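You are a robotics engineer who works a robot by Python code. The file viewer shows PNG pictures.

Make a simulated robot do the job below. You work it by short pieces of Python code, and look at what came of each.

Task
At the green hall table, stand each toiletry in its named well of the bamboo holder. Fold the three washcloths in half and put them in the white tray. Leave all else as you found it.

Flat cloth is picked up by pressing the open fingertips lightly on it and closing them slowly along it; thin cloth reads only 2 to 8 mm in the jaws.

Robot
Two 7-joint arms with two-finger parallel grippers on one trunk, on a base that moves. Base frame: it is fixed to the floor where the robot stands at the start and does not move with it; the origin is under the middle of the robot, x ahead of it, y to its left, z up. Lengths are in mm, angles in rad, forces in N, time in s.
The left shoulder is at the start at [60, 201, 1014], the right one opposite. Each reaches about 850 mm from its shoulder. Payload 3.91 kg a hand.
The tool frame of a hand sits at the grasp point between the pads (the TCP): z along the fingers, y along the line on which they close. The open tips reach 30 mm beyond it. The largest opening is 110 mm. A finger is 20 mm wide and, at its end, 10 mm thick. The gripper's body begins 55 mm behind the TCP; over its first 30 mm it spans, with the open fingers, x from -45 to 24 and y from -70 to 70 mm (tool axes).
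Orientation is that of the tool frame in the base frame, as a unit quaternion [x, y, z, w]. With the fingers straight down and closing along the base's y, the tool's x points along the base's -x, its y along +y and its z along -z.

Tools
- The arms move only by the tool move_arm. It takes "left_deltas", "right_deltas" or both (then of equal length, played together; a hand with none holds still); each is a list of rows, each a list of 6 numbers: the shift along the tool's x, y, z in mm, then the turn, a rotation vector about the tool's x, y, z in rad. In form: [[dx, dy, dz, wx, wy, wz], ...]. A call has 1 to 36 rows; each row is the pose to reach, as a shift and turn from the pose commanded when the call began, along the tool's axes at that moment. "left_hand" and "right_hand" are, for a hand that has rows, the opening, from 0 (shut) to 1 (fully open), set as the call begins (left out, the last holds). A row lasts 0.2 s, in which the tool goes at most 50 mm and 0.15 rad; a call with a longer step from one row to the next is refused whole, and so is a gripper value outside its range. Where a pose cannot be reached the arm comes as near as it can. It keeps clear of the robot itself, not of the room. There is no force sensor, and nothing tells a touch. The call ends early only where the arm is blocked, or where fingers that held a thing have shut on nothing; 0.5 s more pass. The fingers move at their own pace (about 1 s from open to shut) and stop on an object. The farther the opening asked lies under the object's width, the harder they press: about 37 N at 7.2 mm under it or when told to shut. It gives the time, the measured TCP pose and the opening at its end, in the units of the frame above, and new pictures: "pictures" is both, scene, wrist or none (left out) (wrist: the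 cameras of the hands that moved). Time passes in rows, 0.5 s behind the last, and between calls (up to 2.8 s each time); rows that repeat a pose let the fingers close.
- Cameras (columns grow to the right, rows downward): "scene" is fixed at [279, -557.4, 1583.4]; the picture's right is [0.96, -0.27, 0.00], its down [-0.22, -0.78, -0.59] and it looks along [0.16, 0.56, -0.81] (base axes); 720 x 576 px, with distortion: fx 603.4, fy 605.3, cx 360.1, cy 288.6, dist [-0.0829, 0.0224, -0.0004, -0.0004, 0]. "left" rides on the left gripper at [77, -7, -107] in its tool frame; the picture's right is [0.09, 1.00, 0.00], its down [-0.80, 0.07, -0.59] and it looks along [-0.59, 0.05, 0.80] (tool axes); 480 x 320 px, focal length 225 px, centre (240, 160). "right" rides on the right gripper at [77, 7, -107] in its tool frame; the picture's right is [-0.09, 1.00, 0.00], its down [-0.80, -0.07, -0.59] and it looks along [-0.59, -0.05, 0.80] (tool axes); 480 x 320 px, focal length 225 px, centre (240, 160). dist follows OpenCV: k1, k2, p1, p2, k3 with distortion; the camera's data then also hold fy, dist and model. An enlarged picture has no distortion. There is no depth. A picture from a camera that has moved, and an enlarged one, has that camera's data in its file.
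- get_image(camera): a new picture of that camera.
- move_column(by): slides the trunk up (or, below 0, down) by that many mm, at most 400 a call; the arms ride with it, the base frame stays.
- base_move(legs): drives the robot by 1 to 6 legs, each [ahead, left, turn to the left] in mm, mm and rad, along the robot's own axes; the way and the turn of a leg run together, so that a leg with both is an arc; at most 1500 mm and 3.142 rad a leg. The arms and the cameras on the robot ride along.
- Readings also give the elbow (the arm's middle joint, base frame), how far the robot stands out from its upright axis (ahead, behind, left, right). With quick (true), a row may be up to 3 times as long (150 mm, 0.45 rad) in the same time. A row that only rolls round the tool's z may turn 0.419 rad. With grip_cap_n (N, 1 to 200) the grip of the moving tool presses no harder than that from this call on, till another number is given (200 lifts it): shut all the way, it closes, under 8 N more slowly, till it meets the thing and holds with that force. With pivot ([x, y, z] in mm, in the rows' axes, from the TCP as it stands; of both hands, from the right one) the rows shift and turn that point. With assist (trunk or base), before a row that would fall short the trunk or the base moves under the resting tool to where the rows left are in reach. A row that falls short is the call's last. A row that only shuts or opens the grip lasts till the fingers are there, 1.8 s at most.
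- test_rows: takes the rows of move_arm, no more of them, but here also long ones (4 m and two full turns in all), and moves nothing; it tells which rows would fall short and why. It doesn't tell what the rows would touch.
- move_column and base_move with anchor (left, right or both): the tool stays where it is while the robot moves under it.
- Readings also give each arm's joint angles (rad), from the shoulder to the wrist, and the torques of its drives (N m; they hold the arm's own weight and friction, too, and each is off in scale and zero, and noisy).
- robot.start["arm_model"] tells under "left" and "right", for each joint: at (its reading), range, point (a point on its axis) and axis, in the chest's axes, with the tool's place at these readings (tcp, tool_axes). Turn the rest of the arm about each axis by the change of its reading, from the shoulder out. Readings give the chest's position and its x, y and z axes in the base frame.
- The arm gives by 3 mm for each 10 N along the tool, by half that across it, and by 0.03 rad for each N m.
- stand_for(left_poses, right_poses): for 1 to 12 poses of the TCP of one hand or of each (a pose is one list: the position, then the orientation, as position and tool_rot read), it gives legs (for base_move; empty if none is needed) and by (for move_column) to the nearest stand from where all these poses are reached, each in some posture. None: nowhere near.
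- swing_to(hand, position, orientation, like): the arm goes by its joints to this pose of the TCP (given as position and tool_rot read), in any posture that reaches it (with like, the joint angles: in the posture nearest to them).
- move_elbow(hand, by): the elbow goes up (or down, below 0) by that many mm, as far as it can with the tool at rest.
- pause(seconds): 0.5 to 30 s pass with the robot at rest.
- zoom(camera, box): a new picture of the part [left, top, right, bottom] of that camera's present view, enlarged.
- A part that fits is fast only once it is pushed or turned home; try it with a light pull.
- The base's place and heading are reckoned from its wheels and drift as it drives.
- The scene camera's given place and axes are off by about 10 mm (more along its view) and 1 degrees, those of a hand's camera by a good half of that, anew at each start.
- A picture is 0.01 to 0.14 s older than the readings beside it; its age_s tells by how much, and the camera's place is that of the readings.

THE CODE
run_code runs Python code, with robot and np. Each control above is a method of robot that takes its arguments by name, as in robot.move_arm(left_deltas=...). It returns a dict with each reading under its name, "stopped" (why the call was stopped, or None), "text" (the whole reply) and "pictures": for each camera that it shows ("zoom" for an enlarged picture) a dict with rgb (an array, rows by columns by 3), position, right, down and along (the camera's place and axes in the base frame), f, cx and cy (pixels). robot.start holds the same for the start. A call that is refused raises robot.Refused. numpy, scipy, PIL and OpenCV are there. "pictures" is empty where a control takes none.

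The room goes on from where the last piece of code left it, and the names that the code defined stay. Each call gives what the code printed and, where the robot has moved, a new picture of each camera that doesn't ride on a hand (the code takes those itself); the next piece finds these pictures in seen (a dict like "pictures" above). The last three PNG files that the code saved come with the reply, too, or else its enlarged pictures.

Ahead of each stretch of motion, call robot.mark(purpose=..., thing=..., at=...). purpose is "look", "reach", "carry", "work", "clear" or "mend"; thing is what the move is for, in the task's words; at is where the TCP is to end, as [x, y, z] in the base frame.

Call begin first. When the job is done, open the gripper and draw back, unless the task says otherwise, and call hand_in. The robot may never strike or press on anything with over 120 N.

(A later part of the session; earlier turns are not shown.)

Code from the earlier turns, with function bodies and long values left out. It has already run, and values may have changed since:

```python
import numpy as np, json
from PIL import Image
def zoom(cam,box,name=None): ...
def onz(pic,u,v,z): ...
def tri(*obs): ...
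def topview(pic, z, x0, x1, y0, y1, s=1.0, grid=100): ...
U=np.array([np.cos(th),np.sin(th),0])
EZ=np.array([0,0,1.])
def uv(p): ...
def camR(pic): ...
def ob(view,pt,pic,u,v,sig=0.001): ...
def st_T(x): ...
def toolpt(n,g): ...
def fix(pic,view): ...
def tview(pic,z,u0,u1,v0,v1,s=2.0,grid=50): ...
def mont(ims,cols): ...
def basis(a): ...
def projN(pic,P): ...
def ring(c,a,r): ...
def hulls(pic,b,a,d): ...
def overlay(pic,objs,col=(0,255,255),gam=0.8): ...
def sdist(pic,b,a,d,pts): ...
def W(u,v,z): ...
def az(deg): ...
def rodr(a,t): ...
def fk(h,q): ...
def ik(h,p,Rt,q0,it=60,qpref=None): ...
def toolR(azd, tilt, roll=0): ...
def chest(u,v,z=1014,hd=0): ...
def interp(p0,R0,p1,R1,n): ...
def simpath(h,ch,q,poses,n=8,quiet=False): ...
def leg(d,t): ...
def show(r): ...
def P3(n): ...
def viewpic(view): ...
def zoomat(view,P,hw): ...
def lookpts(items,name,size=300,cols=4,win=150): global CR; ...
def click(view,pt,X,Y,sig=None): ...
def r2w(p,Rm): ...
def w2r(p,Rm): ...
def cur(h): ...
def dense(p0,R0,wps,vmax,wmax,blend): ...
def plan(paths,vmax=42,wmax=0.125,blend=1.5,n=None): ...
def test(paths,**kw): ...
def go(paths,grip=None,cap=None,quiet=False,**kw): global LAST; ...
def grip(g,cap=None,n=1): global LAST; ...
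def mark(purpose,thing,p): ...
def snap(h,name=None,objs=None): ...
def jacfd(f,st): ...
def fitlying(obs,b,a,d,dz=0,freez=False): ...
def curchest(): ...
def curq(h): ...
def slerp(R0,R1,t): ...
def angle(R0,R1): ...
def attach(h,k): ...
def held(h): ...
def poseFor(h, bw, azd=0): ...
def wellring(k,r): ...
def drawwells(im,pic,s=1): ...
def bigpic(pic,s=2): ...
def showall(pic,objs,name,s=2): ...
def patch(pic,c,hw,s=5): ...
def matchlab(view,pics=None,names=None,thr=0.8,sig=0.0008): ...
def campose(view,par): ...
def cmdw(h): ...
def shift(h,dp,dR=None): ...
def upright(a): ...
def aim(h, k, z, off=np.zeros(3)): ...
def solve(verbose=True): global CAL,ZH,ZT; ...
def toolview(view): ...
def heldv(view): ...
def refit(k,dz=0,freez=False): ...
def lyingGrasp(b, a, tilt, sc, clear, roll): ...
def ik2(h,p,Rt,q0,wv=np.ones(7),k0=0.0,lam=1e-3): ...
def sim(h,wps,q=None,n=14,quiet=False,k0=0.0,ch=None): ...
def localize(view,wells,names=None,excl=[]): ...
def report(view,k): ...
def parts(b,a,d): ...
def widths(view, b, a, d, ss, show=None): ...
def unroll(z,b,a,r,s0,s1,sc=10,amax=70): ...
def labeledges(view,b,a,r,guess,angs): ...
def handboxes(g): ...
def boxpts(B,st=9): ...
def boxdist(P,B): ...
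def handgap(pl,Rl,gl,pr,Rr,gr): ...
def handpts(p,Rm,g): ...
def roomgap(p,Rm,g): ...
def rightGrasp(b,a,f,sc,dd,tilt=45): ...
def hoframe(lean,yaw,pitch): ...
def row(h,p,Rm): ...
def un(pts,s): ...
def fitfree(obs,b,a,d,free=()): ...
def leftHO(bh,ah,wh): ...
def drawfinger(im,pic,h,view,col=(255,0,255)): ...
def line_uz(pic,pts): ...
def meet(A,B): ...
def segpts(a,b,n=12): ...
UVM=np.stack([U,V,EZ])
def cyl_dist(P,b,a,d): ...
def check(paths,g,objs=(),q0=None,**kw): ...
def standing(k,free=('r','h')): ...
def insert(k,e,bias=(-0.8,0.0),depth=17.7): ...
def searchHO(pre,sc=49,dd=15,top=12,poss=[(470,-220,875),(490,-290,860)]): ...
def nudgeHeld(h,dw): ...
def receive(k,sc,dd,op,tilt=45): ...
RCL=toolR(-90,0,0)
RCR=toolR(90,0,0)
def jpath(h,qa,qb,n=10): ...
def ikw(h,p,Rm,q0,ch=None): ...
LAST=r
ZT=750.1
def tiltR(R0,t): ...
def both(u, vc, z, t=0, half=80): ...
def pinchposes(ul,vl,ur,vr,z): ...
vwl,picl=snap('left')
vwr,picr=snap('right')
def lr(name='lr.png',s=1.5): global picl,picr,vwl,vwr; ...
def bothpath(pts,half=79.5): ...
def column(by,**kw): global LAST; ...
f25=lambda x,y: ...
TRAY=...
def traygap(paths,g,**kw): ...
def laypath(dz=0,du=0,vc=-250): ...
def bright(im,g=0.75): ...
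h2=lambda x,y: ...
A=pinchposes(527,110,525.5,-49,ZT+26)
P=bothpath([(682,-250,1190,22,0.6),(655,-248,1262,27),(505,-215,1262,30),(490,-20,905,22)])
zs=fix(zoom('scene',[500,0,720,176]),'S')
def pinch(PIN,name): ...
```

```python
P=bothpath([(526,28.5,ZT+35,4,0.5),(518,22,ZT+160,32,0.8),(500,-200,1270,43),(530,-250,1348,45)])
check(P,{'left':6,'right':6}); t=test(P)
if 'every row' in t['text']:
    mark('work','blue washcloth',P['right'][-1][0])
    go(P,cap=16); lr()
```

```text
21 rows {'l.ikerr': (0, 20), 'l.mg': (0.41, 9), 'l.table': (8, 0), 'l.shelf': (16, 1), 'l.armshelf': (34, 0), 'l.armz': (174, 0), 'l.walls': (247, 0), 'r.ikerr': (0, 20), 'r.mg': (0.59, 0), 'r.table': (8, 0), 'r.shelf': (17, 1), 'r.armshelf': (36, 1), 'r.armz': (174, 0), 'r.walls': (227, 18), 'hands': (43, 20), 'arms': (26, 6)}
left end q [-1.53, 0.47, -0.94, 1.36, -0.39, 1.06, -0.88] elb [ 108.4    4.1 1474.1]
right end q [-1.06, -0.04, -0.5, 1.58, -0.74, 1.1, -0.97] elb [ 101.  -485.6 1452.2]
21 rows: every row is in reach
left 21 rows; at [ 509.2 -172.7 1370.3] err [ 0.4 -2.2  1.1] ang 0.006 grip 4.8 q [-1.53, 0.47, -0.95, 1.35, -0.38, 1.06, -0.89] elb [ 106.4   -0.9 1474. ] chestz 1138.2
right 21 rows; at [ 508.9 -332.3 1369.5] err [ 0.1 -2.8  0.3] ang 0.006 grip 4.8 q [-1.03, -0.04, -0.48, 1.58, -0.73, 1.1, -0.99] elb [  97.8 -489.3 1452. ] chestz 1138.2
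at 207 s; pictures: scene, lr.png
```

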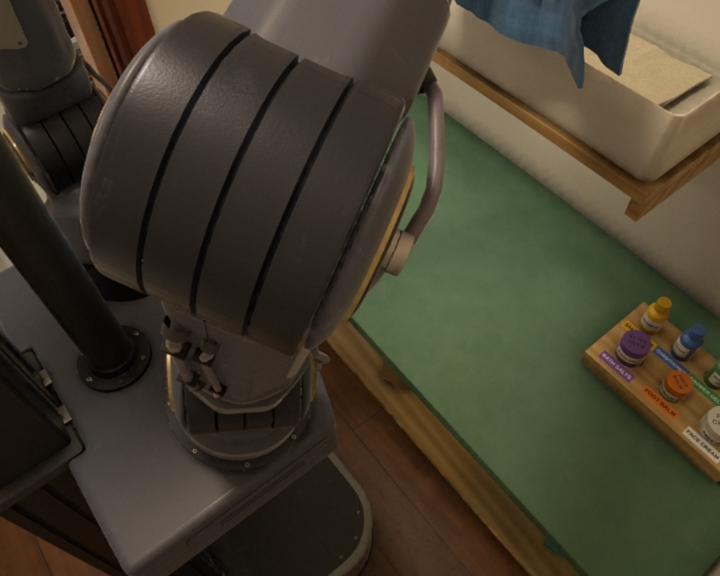

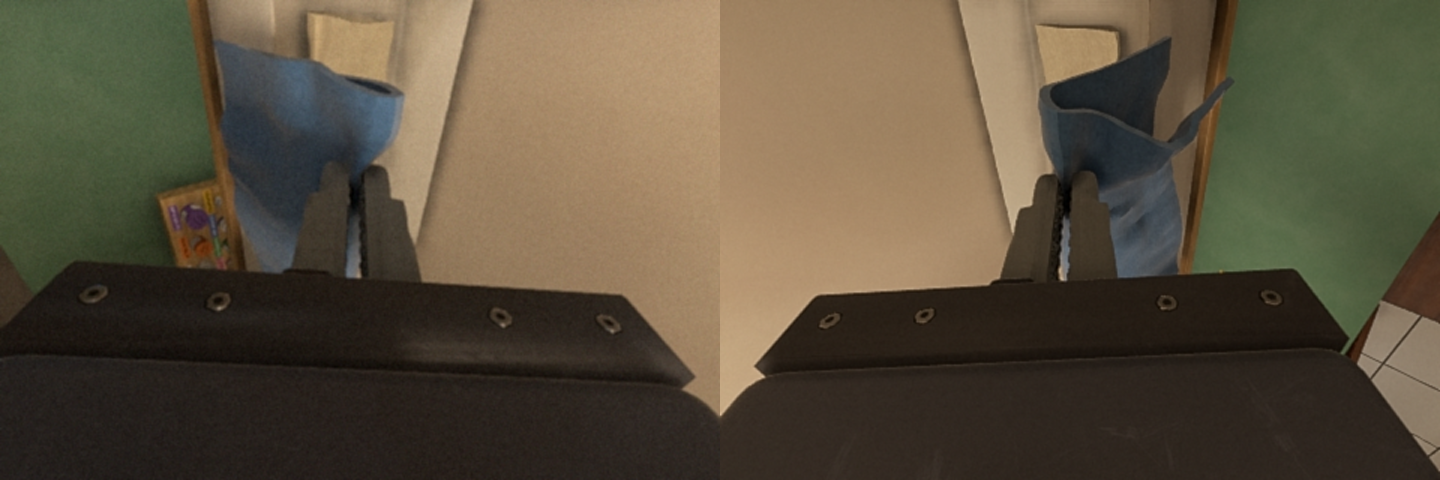

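```python
lr()
zs=fix(zoom('scene',[440,0,680,192]),'S'); Image.fromarray(bright(zs['rgb'])).save('z1.png')
zr=fix(zoom('right',[170,0,400,190]),vwr); Image.fromarray(bright(bigpic(zr,2)['rgb'])).save('z2.png')
```

```text
at 208 s; pictures: lr.png, z1.png, z2.png
```

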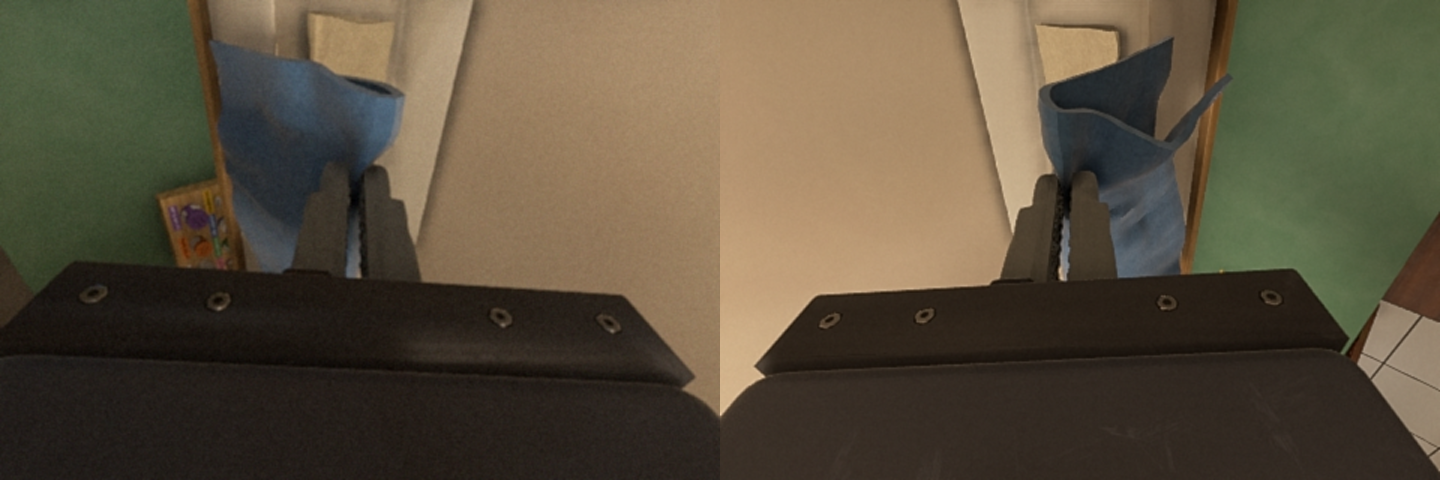

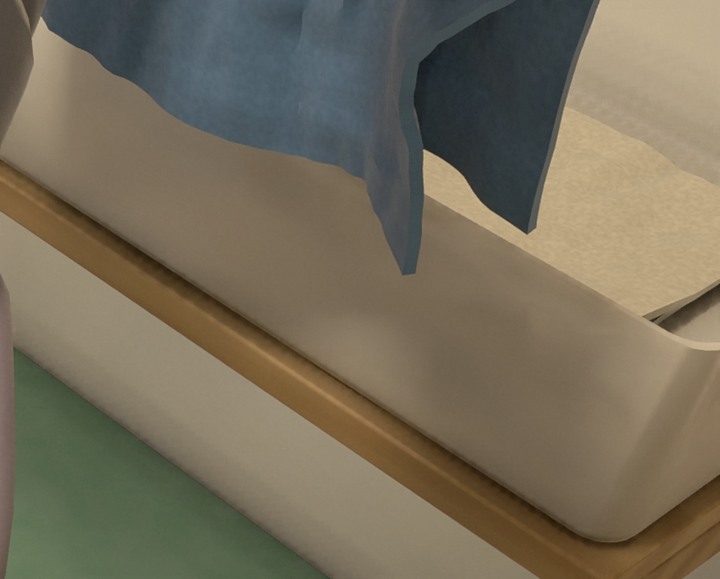

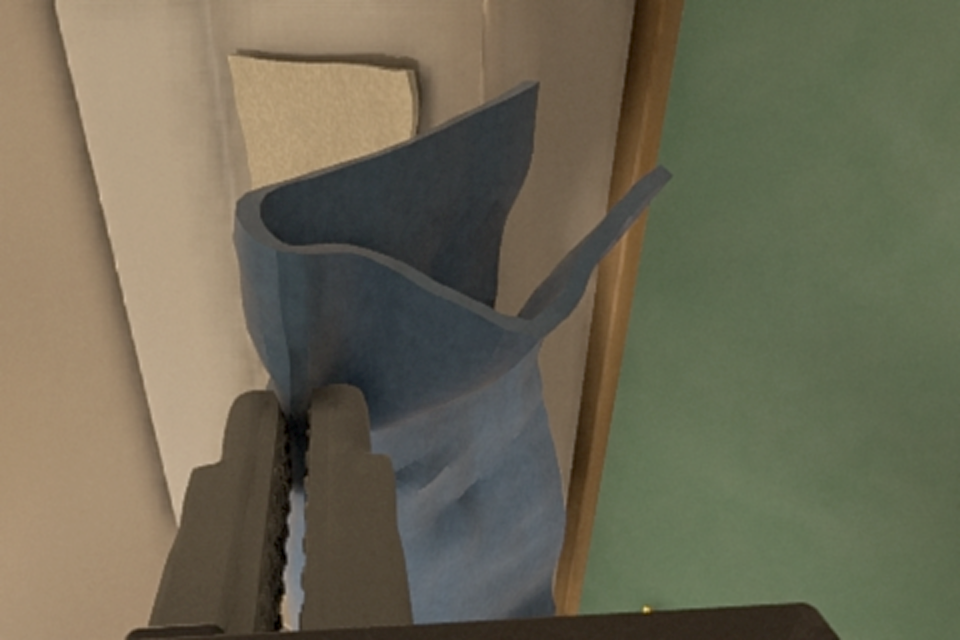

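```python
for nm,qs,qr in (('near corner',(410,272),(665,172)),('kink',(415,60),(520,322)),('far corner',(532,232),(537,84))):
    p,e=tri((zs,*qs),(zr,qr[0]/2-.25,qr[1]/2-.25)); print(nm,uv(p),e)
print('tips',uv(cur('right')[0]+30*cur('right')[1][:,2]))
# bottom edge of the near half, taken on the plane of the corners
zb_=uv(tri((zs,410,272),(zr,665/2,172/2))[0])[2]
print([uv(onz(zs,*q,zb_))[:2].round().tolist() for q in [(410,272),(385,225),(362,178),(300,158),(240,145),(170,118),(120,75),(45,22)]])
```

```text
near corner [ 508.8 -363.4 1241.5] [0.3, 0.3]
kink [ 502.5 -347.7 1310.8] [1.7, 1.7]
far corner [ 539.  -383.6 1254.2] [0.5, 0.5]
tips [ 530.  -332.3 1348.2]
[[509.0, -363.0], [523.0, -341.0], [538.0, -317.0], [530.0, -295.0], [520.0, -276.0], [513.0, -248.0], [520.0, -215.0], [524.0, -170.0]]
at 208 s; pictures: none, as the robot has not moved
```

```python
P=bothpath([(680,-251,1355,45),(788,-251,1278,45,0.8),(796,-251,1248,44,0.4),(772,-251,1222,40,0.45),(733,-251,1183,31,0.5),(690,-251,1152,21,0.5)])
check(P,{'left':6,'right':6}); traygap(P,6); t=test(P)
if 'every row' in t['text']:
    mark('carry','blue washcloth',P['right'][-1][0])
    go(P); lr()
    zl=fix(zoom('left',[160,10,400,170]),vwl); zr=fix(zoom('right',[70,15,310,175]),vwr)
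    Image.fromarray(mont([bright(bigpic(zl,1.5)['rgb']),bright(bigpic(zr,1.5)['rgb'])],2)).save('z1.png')
    zs=fix(zoom('scene',[580,0,720,112]),'S'); Image.fromarray(bright(zs['rgb'])).save('z2.png')
```

```text
18 rows {'l.ikerr': (0, 17), 'l.mg': (0.32, 8), 'l.table': (397, 17), 'l.shelf': (24, 17), 'l.armshelf': (190, 17), 'l.armz': (319, 17), 'l.walls': (32, 9), 'r.ikerr': (0, 17), 'r.mg': (0.75, 8), 'r.table': (397, 17), 'r.shelf': (24, 17), 'r.armshelf': (190, 17), 'r.armz': (318, 0), 'r.walls': (32, 9), 'hands': (43, 14), 'arms': (29, 0)}
left end q [-0.74, 0.99, -0.61, 0.82, 0.05, 1.2, -1.23] elb [ 309.8  -73.1 1377.6]
right end q [-0.45, 0.69, -0.47, 1.1, -0.09, 1.07, -1.46] elb [ 298.3 -359.7 1415.1]
tray gaps [127, 122, 127, 141, 141, 126, 108, 76, 55, 43, 38, 43, 56, 51, 38, 25, 14, 10]
18 rows: every row is in reach
left 18 rows; at [ 679.3 -171.9 1180.2] err [ 0.  -0.4  0.2] ang 0.003 grip 4.8 q [-0.75, 0.98, -0.6, 0.84, 0.04, 1.19, -1.22] elb [ 306.5  -74.2 1381. ] chestz 1138.2
right 18 rows; at [ 678.8 -331.2 1180.4] err [-0.5 -0.7  0.4] ang 0.005 grip 4.8 q [-0.46, 0.68, -0.48, 1.13, -0.1, 1.05, -1.46] elb [ 293.3 -363.3 1419. ] chestz 1138.2
at 212 s; pictures: scene, lr.png, z1.png, z2.png
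```

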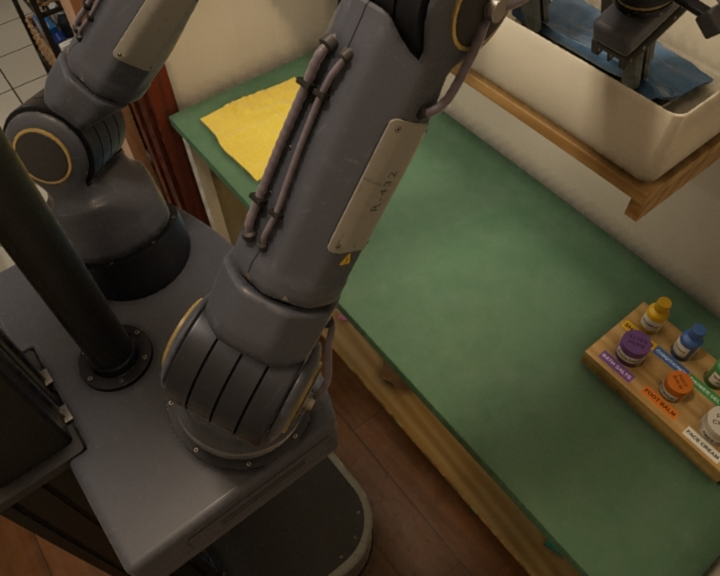

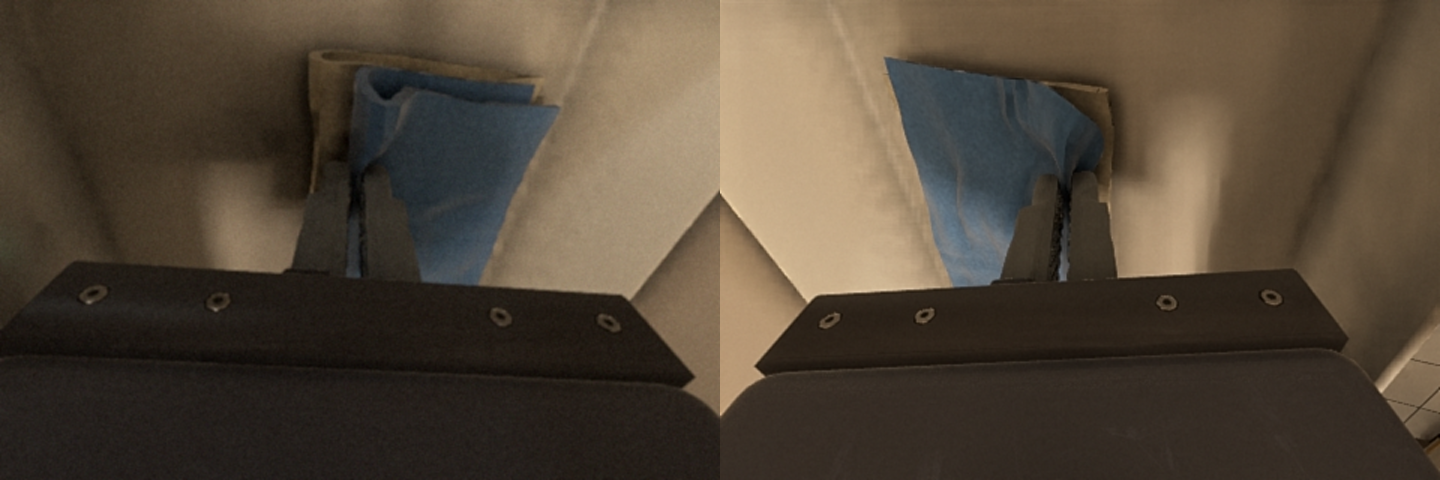

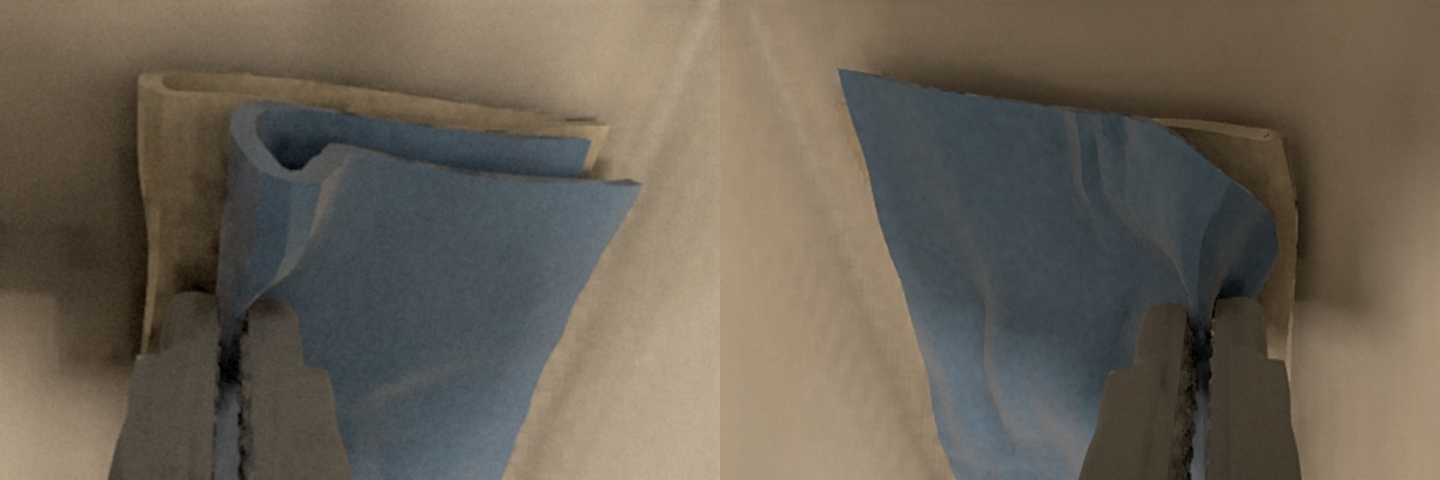

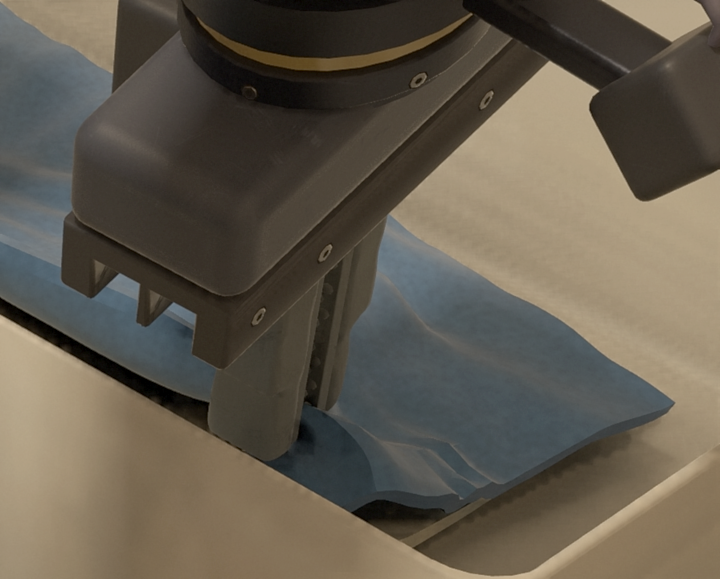

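```python
import inspect
print(uv(cur('left')[0]), uv(cur('right')[0]))
```

```text
[ 679.3 -171.9 1180.2] [ 678.8 -331.2 1180.4]
at 212 s; pictures: none, as the robot has not moved
```

```python
mark('clear','blue washcloth',cur('right')[0])
grip({'left':36,'right':36})
lr()
```

```text
left grip 35.6 at [ 679.1 -170.8 1180.4] stopped None
right grip 35.6 at [ 678.7 -331.4 1179.8] stopped None
at 213 s; pictures: scene, lr.png
```

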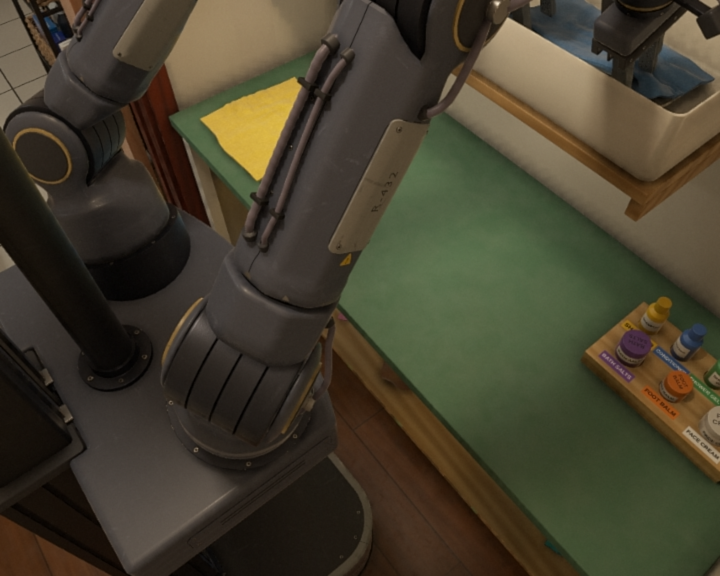

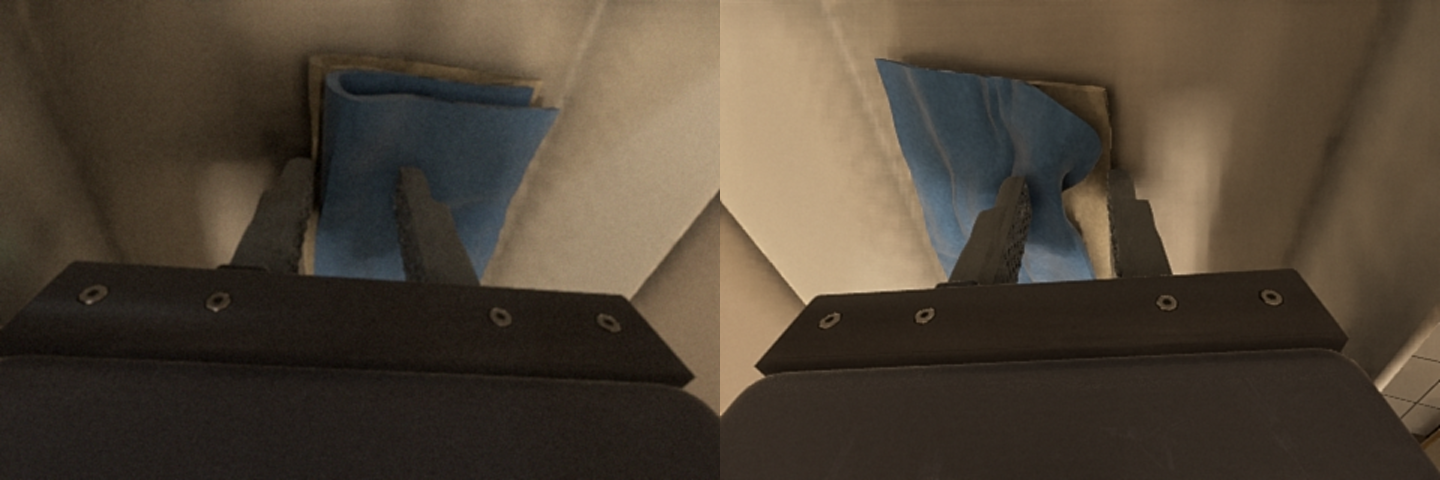

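```python
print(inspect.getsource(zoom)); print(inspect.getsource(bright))
zl=zoom('left',[190,20,400,160]); zr=zoom('right',[80,20,290,190]); zs=zoom('scene',[540,0,720,144])
print(type(zr))
```

```text
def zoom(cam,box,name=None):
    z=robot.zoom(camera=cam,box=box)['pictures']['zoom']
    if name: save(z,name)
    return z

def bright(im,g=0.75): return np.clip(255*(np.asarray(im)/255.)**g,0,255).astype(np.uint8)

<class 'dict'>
at 213 s; pictures: 678_zoom.png, 679_zoom.png, 680_zoom.png
```

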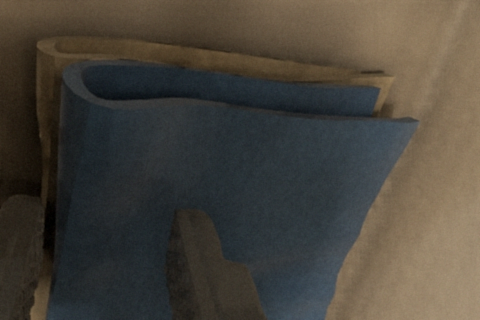

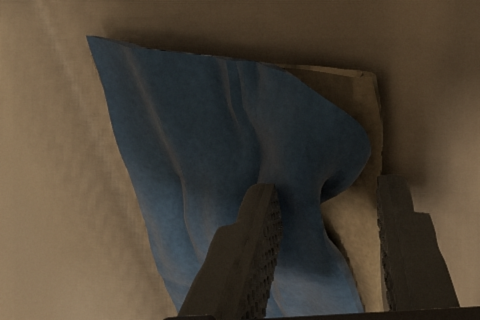

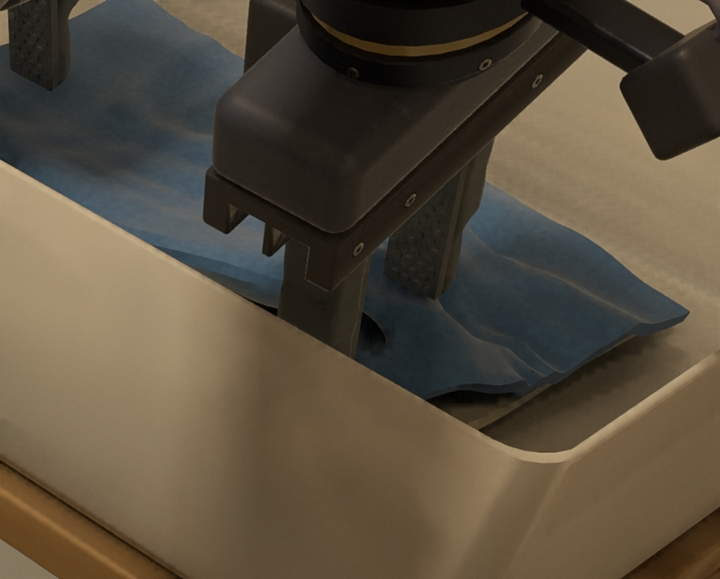

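```python
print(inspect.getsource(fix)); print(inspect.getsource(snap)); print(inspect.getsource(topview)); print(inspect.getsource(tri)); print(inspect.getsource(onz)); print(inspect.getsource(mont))
a=tview(picr,1145,640,840,-430,-280,4,20); b=tview(picl,1145,640,840,-230,-80,4,20)
print(type(a))
Image.fromarray(bright(mont([np.asarray(b),np.asarray(a)],2),0.6)).save('t.png')
```

```text
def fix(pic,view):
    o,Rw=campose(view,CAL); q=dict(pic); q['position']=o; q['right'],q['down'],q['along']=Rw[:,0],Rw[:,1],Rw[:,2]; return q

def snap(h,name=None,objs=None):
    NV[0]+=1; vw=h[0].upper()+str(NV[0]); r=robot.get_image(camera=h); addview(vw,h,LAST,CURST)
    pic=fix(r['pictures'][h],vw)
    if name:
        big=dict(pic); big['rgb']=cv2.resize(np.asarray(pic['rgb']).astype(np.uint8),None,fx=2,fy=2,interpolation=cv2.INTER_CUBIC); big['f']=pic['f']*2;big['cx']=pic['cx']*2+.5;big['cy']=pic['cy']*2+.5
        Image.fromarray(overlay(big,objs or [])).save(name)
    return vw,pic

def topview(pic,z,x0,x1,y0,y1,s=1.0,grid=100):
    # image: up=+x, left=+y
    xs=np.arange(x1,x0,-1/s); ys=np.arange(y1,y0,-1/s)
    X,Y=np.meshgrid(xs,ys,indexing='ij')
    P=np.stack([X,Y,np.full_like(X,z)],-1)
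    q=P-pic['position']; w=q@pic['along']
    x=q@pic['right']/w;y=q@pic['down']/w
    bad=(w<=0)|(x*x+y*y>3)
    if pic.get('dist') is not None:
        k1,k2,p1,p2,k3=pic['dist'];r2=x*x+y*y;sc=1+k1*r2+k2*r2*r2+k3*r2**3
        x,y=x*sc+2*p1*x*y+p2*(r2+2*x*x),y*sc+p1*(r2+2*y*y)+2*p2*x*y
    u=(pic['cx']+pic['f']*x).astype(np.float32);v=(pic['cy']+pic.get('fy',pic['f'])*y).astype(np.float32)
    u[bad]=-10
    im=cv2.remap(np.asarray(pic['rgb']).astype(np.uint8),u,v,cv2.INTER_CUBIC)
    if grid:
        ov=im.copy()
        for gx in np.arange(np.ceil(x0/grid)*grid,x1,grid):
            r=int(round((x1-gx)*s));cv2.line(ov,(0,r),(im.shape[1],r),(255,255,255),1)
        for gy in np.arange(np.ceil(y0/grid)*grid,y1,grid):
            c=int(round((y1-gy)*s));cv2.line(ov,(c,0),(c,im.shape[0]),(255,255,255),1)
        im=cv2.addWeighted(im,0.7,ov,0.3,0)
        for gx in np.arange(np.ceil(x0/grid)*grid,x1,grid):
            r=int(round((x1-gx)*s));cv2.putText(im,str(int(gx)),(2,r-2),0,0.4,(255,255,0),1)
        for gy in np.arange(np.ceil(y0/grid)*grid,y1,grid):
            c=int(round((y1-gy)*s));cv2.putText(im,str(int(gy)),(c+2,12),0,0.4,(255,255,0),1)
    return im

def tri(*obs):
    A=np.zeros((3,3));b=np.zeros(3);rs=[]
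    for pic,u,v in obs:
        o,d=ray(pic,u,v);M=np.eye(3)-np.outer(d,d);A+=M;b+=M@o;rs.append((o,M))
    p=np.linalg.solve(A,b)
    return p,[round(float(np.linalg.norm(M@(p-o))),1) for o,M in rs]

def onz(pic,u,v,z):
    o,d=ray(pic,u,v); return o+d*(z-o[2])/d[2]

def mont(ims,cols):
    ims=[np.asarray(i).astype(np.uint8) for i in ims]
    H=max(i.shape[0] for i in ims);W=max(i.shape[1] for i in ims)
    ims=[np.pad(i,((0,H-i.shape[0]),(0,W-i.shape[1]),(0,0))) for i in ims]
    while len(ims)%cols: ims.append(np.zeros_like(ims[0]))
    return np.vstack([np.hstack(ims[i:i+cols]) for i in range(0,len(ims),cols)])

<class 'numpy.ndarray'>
at 213 s; pictures: t.png
```

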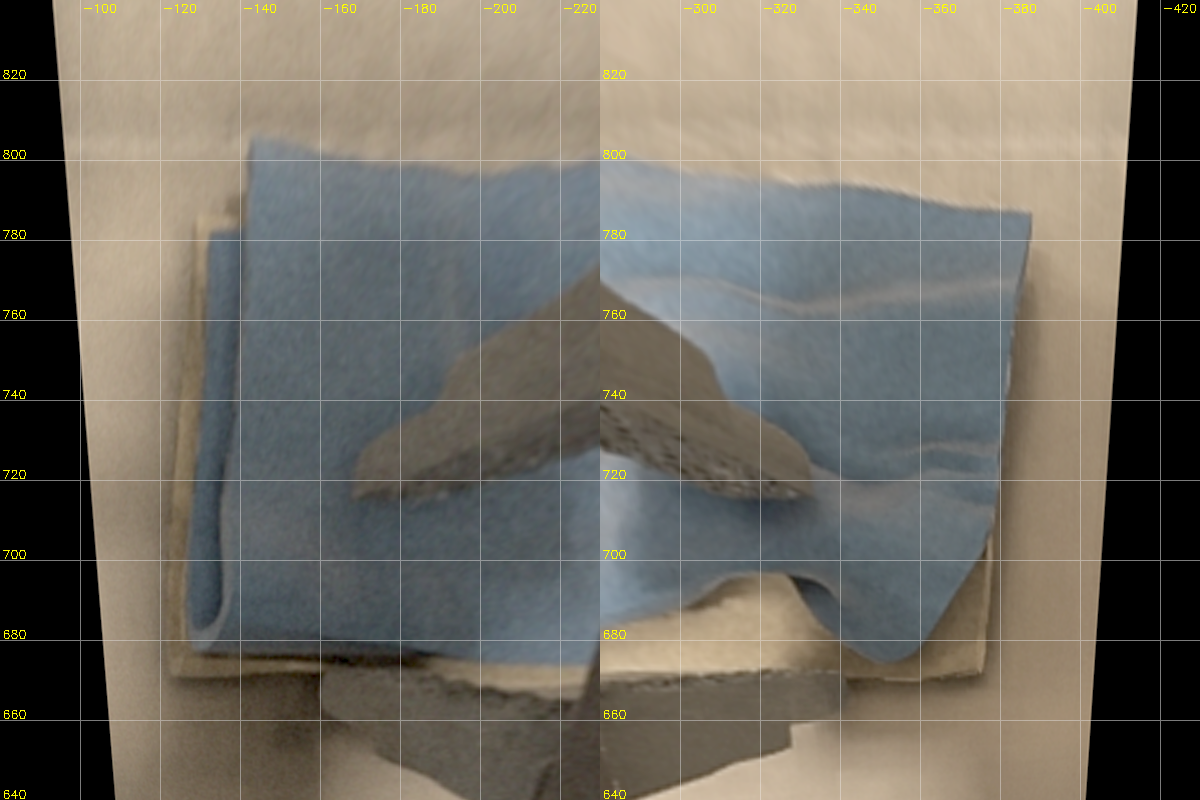

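View /workdir/runs/start0/z2.png

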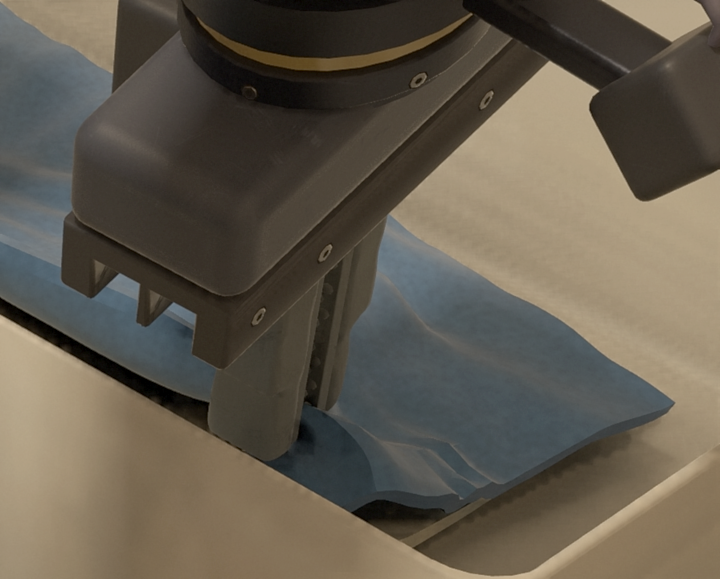

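```python
for n in ('t1.png','z1.png','z2.png'):
    im=Image.open(n); print(n,im.size); im.save('old_'+n)
```

```text
t1.png (1320, 640)
z1.png (1440, 480)
z2.png (720, 579)
at 213 s; pictures: old_t1.png, old_z1.png, old_z2.png
```

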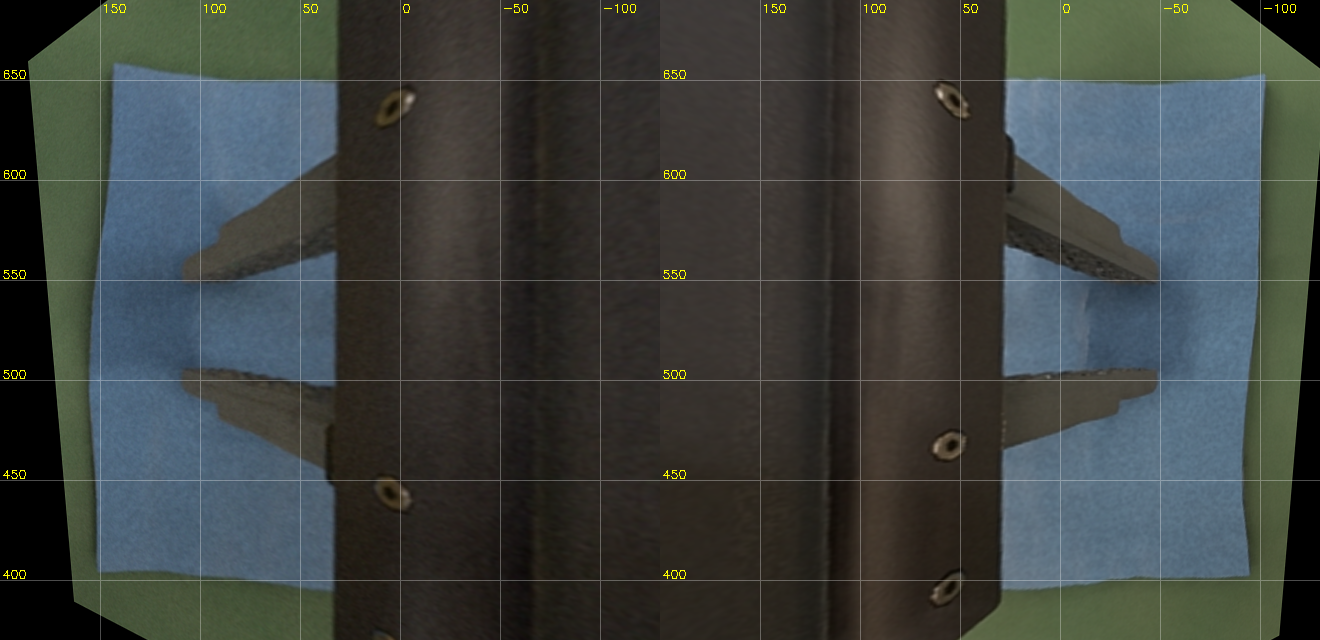

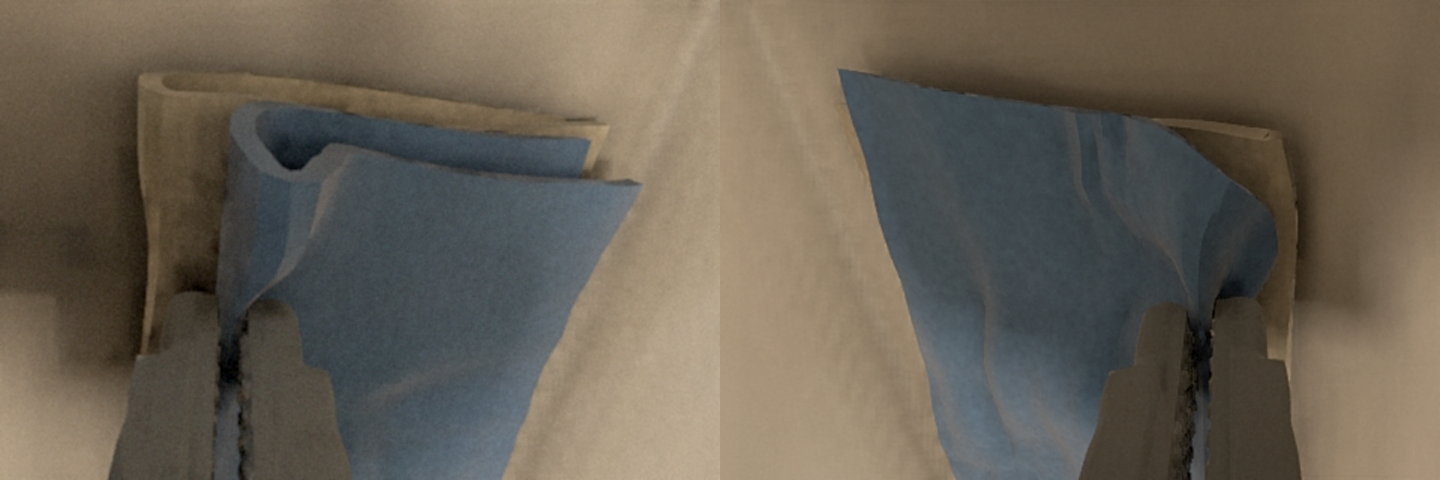

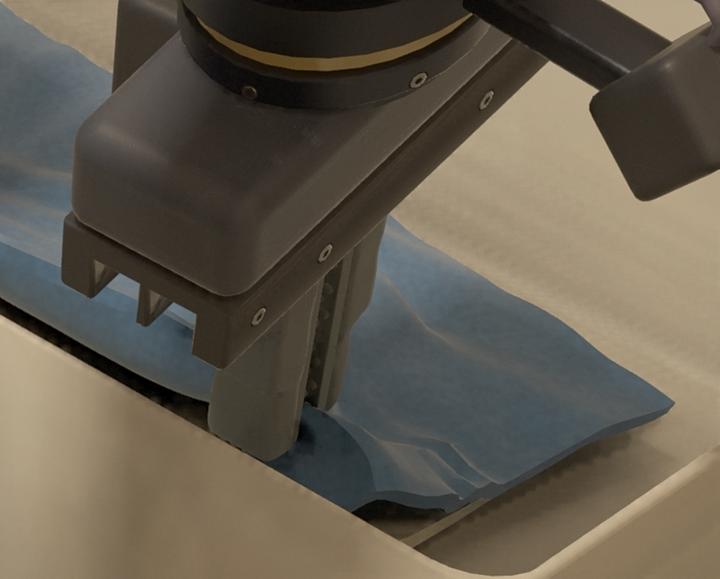

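```python
zrf=fix(zr,vwr); zsf=fix(zs,'S'); zlf=fix(zl,vwl)
for n,a,b in (('corner',(87,37),(689,313)),('wrinkle',(239,61),(528,383)),('edge2',(290,73),(478,384))):
    p,e=tri((zrf,*a),(zsf,*b)); print(n,uv(p),e)
for z in (1135,1145,1155):
    print(z,[uv(onz(zrf,*q,z)).round(0).tolist() for q in ((368,148),(322,200),(330,118),(360,290))])
print('left',[uv(onz(zlf,*q,z)).round(0).tolist() for q,z in (((62,78),1145),((380,88),1138),((418,120),1150),((38,47),1132))])
z1=zoom('right',[190,60,290,170]); z2=zoom('scene',[610,50,720,130])
Image.fromarray(bright(z1['rgb'],0.5)).resize((960,int(960*z1['rgb'].shape[0]/z1['rgb'].shape[1]))).save('z1.png'); Image.fromarray(bright(z2['rgb'],0.5)).save('z2.png')
print(TRAY)
```

```text
corner [ 785.8 -387.9 1146.2] [0.9, 0.9]
wrinkle [ 721.3 -376.4 1142.5] [1.8, 1.8]
edge2 [ 697.4 -372.8 1150.2] [3.6, 3.6]
1135 [[679.0, -346.0, 1135.0], [700.0, -322.0, 1135.0], [693.0, -357.0, 1135.0], [686.0, -275.0, 1135.0]]
1145 [[675.0, -351.0, 1145.0], [695.0, -328.0, 1145.0], [688.0, -360.0, 1145.0], [682.0, -284.0, 1145.0]]
1155 [[672.0, -355.0, 1155.0], [690.0, -334.0, 1155.0], [684.0, -364.0, 1155.0], [678.0, -294.0, 1155.0]]
left [[678.0, -131.0, 1145.0], [791.0, -134.0, 1138.0], [799.0, -141.0, 1150.0], [675.0, -126.0, 1132.0]]
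[array([[ 577.,  590.],
       [-444.,  -66.],
       [1123., 1219.]]), array([[ 822.,  834.],
       [-444.,  -66.],
       [1123., 1219.]]), array([[ 577.,  834.],
       [-444., -432.],
       [1123., 1219.]]), array([[ 577.,  834.],
       [ -78.,  -66.],
       [1123., 1219.]])]
at 213 s; pictures: z1.png, z2.png
```

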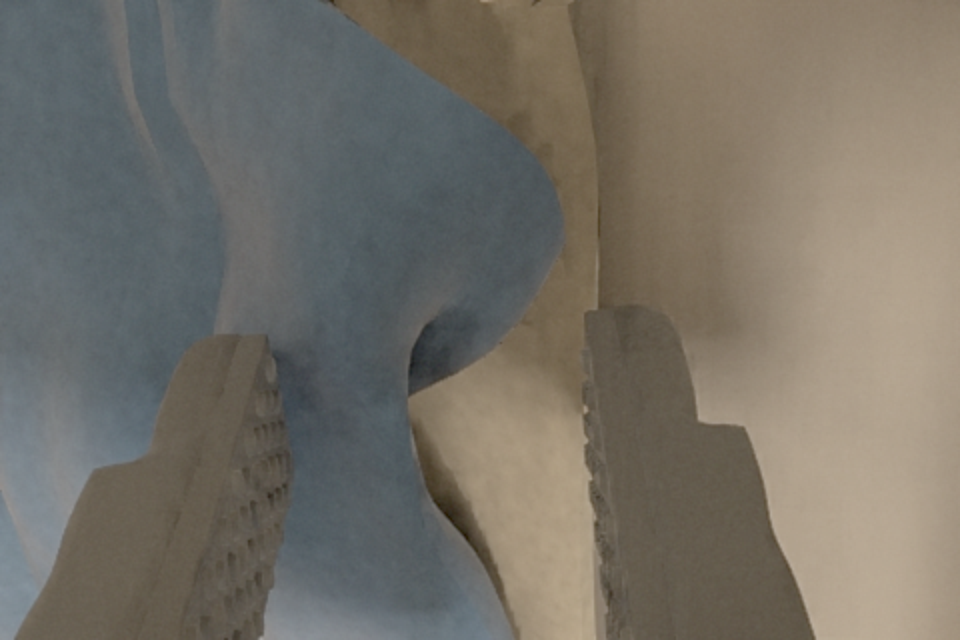

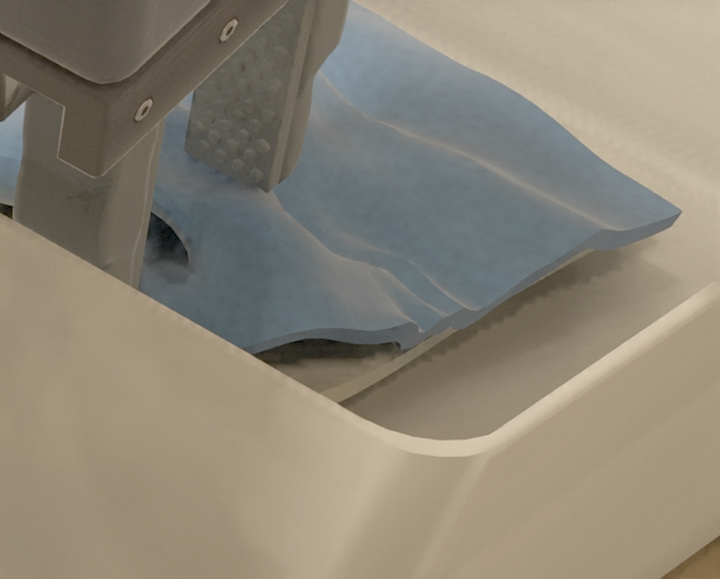

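```python
z1f=fix(z1,vwr); z2f=fix(z2,'S'); print(z1['rgb'].shape,z2['rgb'].shape)
for n,a,b in (('cusp',(445/2,308/2),(188,262)),('cusp2',(412/2,360/2),(165,222)),('tip',(268/2,336/2),(270,192))):
    p,e=tri((z1f,*a),(z2f,*b)); print(n,uv(p),e)
print(uv(picr['position']),uv(picl['position']),uv(z2f['position']))
print(LAST['text'][:1500])
```

```text
(320, 480, 3) (579, 720, 3)
cusp [ 685.9 -341.8 1153.8] [1.7, 1.7]
cusp2 [ 690.6 -333.4 1154.8] [3.3, 3.3]
tip [ 703.6 -342.7 1163.4] [0.4, 0.4]
[ 628.8 -407.1 1278.8] [ 637.2 -102.7 1275.8] [  40.9 -625.  1601. ]
time_s: 213.1
left_position: [694.8, 91.7, 1180.4]
left_tool_rot: [0.551, 0.814, 0.152, 0.102]
left_grip_width: 35.6
left_joint angles: [-0.752, 0.979, -0.604, 0.841, 0.037, 1.196, -1.218]
left_joint torques: [-5.42, -15.17, -0.79, -6.51, -0.16, -0.29, 0.06]
left_elbow: [311.0, 46.0, 1381.0]
right_position: [754.2, -57.5, 1179.8]
right_tool_rot: [0.815, -0.551, 0.099, -0.151]
right_grip_width: 35.6
right_joint angles: [-0.456, 0.677, -0.473, 1.119, -0.093, 1.063, -1.466]
right_joint torques: [-8.27, -13.79, 1.08, -6.46, -0.14, -0.29, -0.04]
right_elbow: [409.0, -228.0, 1418.0]
left joints allow a turn about the tool's z of: [1.92, -4.538]
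right joints allow a turn about the tool's z of: [5.061, -1.745]
trunk travel left (down, up): [-583.0, 7.0]
robot x, y, heading: [97.6, -135.9, 0.394]
stands out: [670.0, 290.0, 300.0, 300.0]
chest position: [102.6, -134.4, 1138.2]
chest axes: [[0.9239, 0.3826, -0.0025], [-0.3826, 0.9239, 0.0005], [0.0025, 0.0005, 1.0]]
at 213 s; pictures: none, as the robot has not moved
```

```python
def RR(yaw,t,rho): return rodr(U,np.radians(rho))@tiltR(rodr(EZ,-np.radians(yaw))@RCR,t)
c_,Rc_=curchest()
for yaw in (30,40,48):
  for t in (10,14,18,22):
    for rho in (-5,0,6,12):
        Rm=RR(yaw,t,rho); tip=W(692.5,-347,1142); p=tip-30*Rm[:,2]
        q,e,P=ik2('right',Rc_.T@(p-c_),Rc_.T@Rm,curq('right'))
        for _ in range(3): q,e,P=ik2('right',Rc_.T@(p-c_),Rc_.T@Rm,q)
        gap=boxdist((boxpts(handboxes(34),6)@Rm.T+p)@UVM.T,TRAY)
        pl,Rl=both(683,-251,1143,21)['left']
        print(yaw,t,rho,'z',uv(Rm[:,2]*100).round(0),'y',uv(Rm[:,1]*100).round(0),'err %.1f'%e,'q4 %.2f q6 %.2f'%(q[3],q[5]),'gap %.0f'%gap,'hands %.0f'%handgap(pl,Rl,30,p,Rm,34))
```

```text
30 10 -5 z [ 17.  -9. -98.] y [-85.  48. -19.] err 0.0 q4 0.83 q6 1.37 gap 24 hands 13
30 10 0 z [ 17.   0. -98.] y [-85.  50. -15.] err 0.0 q4 0.83 q6 1.37 gap 24 hands 37
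30 10 6 z [ 17.  10. -98.] y [-85.  51. -10.] err 0.0 q4 0.84 q6 1.37 gap 22 hands 56
30 10 12 z [ 17.  20. -96.] y [-85.  52.  -4.] err 0.0 q4 0.84 q6 1.37 gap 12 hands 75
30 14 -5 z [ 24.  -8. -97.] y [-84.  48. -25.] err 0.0 q4 0.95 q6 1.25 gap 17 hands 13
30 14 0 z [ 24.  -0. -97.] y [-84.  50. -21.] err 0.0 q4 0.95 q6 1.24 gap 17 hands 37
30 14 6 z [ 24.  10. -96.] y [-84.  52. -16.] err 0.0 q4 0.95 q6 1.24 gap 15 hands 55
30 14 12 z [ 24.  20. -95.] y [-84.  53. -10.] err 0.0 q4 0.96 q6 1.24 gap 6 hands 74
30 18 -5 z [ 31.  -8. -95.] y [-82.  47. -31.] err 0.0 q4 1.05 q6 1.13 gap 10 hands 14
30 18 0 z [ 31.   0. -95.] y [-82.  50. -27.] err 0.0 q4 1.05 q6 1.12 gap 10 hands 37
30 18 6 z [ 31.  10. -95.] y [-82.  53. -21.] err 0.0 q4 1.06 q6 1.12 gap 8 hands 54
30 18 12 z [ 31.  20. -93.] y [-82.  54. -16.] err 0.0 q4 1.06 q6 1.12 gap 0 hands 73
30 22 -5 z [ 37.  -8. -92.] y [-80.  47. -37.] err 0.0 q4 1.15 q6 1.01 gap 2 hands 15
30 22 0 z [ 37.   0. -93.] y [-80.  50. -32.] err 0.0 q4 1.15 q6 1.00 gap 2 hands 37
30 22 6 z [ 37.  10. -92.] y [-80.  53. -27.] err 0.0 q4 1.15 q6 1.00 gap 0 hands 54
30 22 12 z [ 37.  19. -91.] y [-80.  56. -21.] err 0.0 q4 1.16 q6 1.00 gap 0 hands 71
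40 10 -5 z [ 17.  -9. -98.] y [-75.  63. -19.] err 0.0 q4 0.83 q6 1.37 gap 26 hands 10
40 10 0 z [ 17.   0. -98.] y [-75.  64. -13.] err 0.0 q4 0.83 q6 1.37 gap 26 hands 34
40 10 6 z [ 17.  10. -98.] y [-75.  65.  -7.] err 0.0 q4 0.84 q6 1.37 gap 20 hands 53
40 10 12 z [ 17.  20. -96.] y [-75.  66.   0.] err 0.0 q4 0.84 q6 1.37 gap 10 hands 72
40 14 -5 z [ 24.  -8. -97.] y [-74.  62. -24.] err 0.0 q4 0.95 q6 1.25 gap 19 hands 10
40 14 0 z [ 24.  -0. -97.] y [-74.  64. -19.] err 0.0 q4 0.95 q6 1.24 gap 20 hands 34
40 14 6 z [ 24.  10. -96.] y [-74.  66. -12.] err 0.0 q4 0.95 q6 1.24 gap 14 hands 52
40 14 12 z [ 24.  20. -95.] y [-74.  67.  -5.] err 0.0 q4 0.96 q6 1.25 gap 6 hands 71
40 18 -5 z [ 31.  -8. -95.] y [-73.  62. -29.] err 0.0 q4 1.05 q6 1.13 gap 12 hands 11
40 18 0 z [ 31.   0. -95.] y [-73.  64. -24.] err 0.0 q4 1.05 q6 1.12 gap 12 hands 34
40 18 6 z [ 31.  10. -95.] y [-73.  66. -17.] err 0.0 q4 1.06 q6 1.12 gap 7 hands 52
40 18 12 z [ 31.  20. -93.] y [-73.  68. -10.] err 0.0 q4 1.06 q6 1.12 gap 0 hands 71
40 22 -5 z [ 37.  -8. -92.] y [-71.  62. -34.] err 0.0 q4 1.15 q6 1.01 gap 4 hands 12
40 22 0 z [ 37.   0. -93.] y [-71.  64. -29.] err 0.0 q4 1.15 q6 1.00 gap 5 hands 34
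40 22 6 z [ 37.  10. -92.] y [-71.  67. -22.] err 0.0 q4 1.15 q6 1.00 gap 0 hands 51
40 22 12 z [ 37.  19. -91.] y [-71.  69. -15.] err 0.0 q4 1.16 q6 1.01 gap 0 hands 70
48 10 -5 z [ 17.  -9. -98.] y [-66.  73. -18.] err 0.0 q4 0.83 q6 1.37 gap 29 hands 8
48 10 0 z [ 17.   0. -98.] y [-66.  74. -12.] err 0.0 q4 0.83 q6 1.37 gap 27 hands 33
48 10 6 z [ 17.  10. -98.] y [-66.  75.  -4.] err 0.0 q4 0.84 q6 1.37 gap 16 hands 52
48 10 12 z [ 17.  20. -96.] y [-66.  75.   4.] err 0.0 q4 0.84 q6 1.37 gap 7 hands 72
48 14 -5 z [ 24.  -8. -97.] y [-65.  73. -23.] err 0.0 q4 0.95 q6 1.25 gap 22 hands 9
48 14 0 z [ 24.  -0. -97.] y [-65.  74. -16.] err 0.0 q4 0.95 q6 1.25 gap 19 hands 33
48 14 6 z [ 24.  10. -96.] y [-65.  76.  -8.] err 0.0 q4 0.95 q6 1.25 gap 14 hands 52
48 14 12 z [ 24.  20. -95.] y [-65.  76.  -0.] err 0.0 q4 0.96 q6 1.25 gap 7 hands 71
48 18 -5 z [ 31.  -8. -95.] y [-64.  72. -27.] err 0.0 q4 1.05 q6 1.13 gap 15 hands 10
48 18 0 z [ 31.   0. -95.] y [-64.  74. -21.] err 0.0 q4 1.05 q6 1.12 gap 13 hands 33
48 18 6 z [ 31.  10. -95.] y [-64.  76. -13.] err 0.0 q4 1.06 q6 1.12 gap 7 hands 52
48 18 12 z [ 31.  20. -93.] y [-64.  77.  -5.] err 0.0 q4 1.06 q6 1.13 gap 0 hands 71
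48 22 -5 z [ 37.  -8. -92.] y [-62.  72. -31.] err 0.0 q4 1.15 q6 1.01 gap 7 hands 11
48 22 0 z [ 37.   0. -93.] y [-62.  74. -25.] err 0.0 q4 1.15 q6 1.01 gap 7 hands 33
48 22 6 z [ 37.  10. -92.] y [-62.  77. -17.] err 0.0 q4 1.15 q6 1.00 gap 0 hands 51
48 22 12 z [ 37.  19. -91.] y [-62.  78.  -9.] err 0.0 q4 1.16 q6 1.01 gap 0 hands 70
at 213 s; pictures: none, as the robot has not moved
```

```python
RG=RR(42,10,7); RLG=tiltR(RCL,21)
def tp(u,v,z,Rm): return (W(u,v,z)-30*Rm[:,2],Rm)
P={'left':[tp(684,-160,1162,RLG),tp(680,-151,1160,RLG)],'right':[tp(688,-334,1166,RR(10,18,2)),tp(690,-348,1168,RG)]}
check(P,{'left':26,'right':36}); traygap(P,36)
mark('mend','blue washcloth',P['right'][-1][0])
go(P,grip={'left':26,'right':36},vmax=20,wmax=0.12,blend=1)
lr()
a=tview(picr,1147,640,760,-410,-290,6,10); b=tview(picl,1147,640,760,-210,-90,6,10)
Image.fromarray(bright(mont([b,a],2),0.6)).save('t.png')
```

```text
8 rows {'l.ikerr': (0, 7), 'l.mg': (0.8, 0), 'l.table': (394, 0), 'l.shelf': (21, 0), 'l.armshelf': (191, 0), 'l.armz': (318, 0), 'l.walls': (120, 0), 'r.ikerr': (0, 7), 'r.mg': (0.56, 7), 'r.table': (395, 0), 'r.shelf': (22, 0), 'r.armshelf': (194, 0), 'r.armz': (318, 0), 'r.walls': (86, 7), 'hands': (43, 0), 'arms': (32, 0)}
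left end q [-0.76, 0.92, -0.61, 0.92, 0.03, 1.17, -1.25] elb [ 298.1  -59.  1394.5]
right end q [-0.33, 0.81, -0.53, 0.77, 0.16, 1.44, -0.87] elb [ 337.7 -363.8 1384.4]
tray gaps [10, 9, 8, 7, 7, 5, 4, 4]
left 8 rows; at [ 669.3 -150.9 1187.9] err [ 0.   0.1 -0.1] ang 0.002 grip 27.6 q [-0.76, 0.91, -0.61, 0.93, 0.02, 1.17, -1.24] elb [ 294.3  -61.7 1396. ] chestz 1138.2
right 8 rows; at [ 684.4 -353.  1197.3] err [-0.4 -1.4 -0. ] ang 0.006 grip 35.6 q [-0.32, 0.8, -0.52, 0.78, 0.14, 1.44, -0.87] elb [ 332.8 -369.6 1386. ] chestz 1138.2
at 215 s; pictures: scene, lr.png, t.png
```

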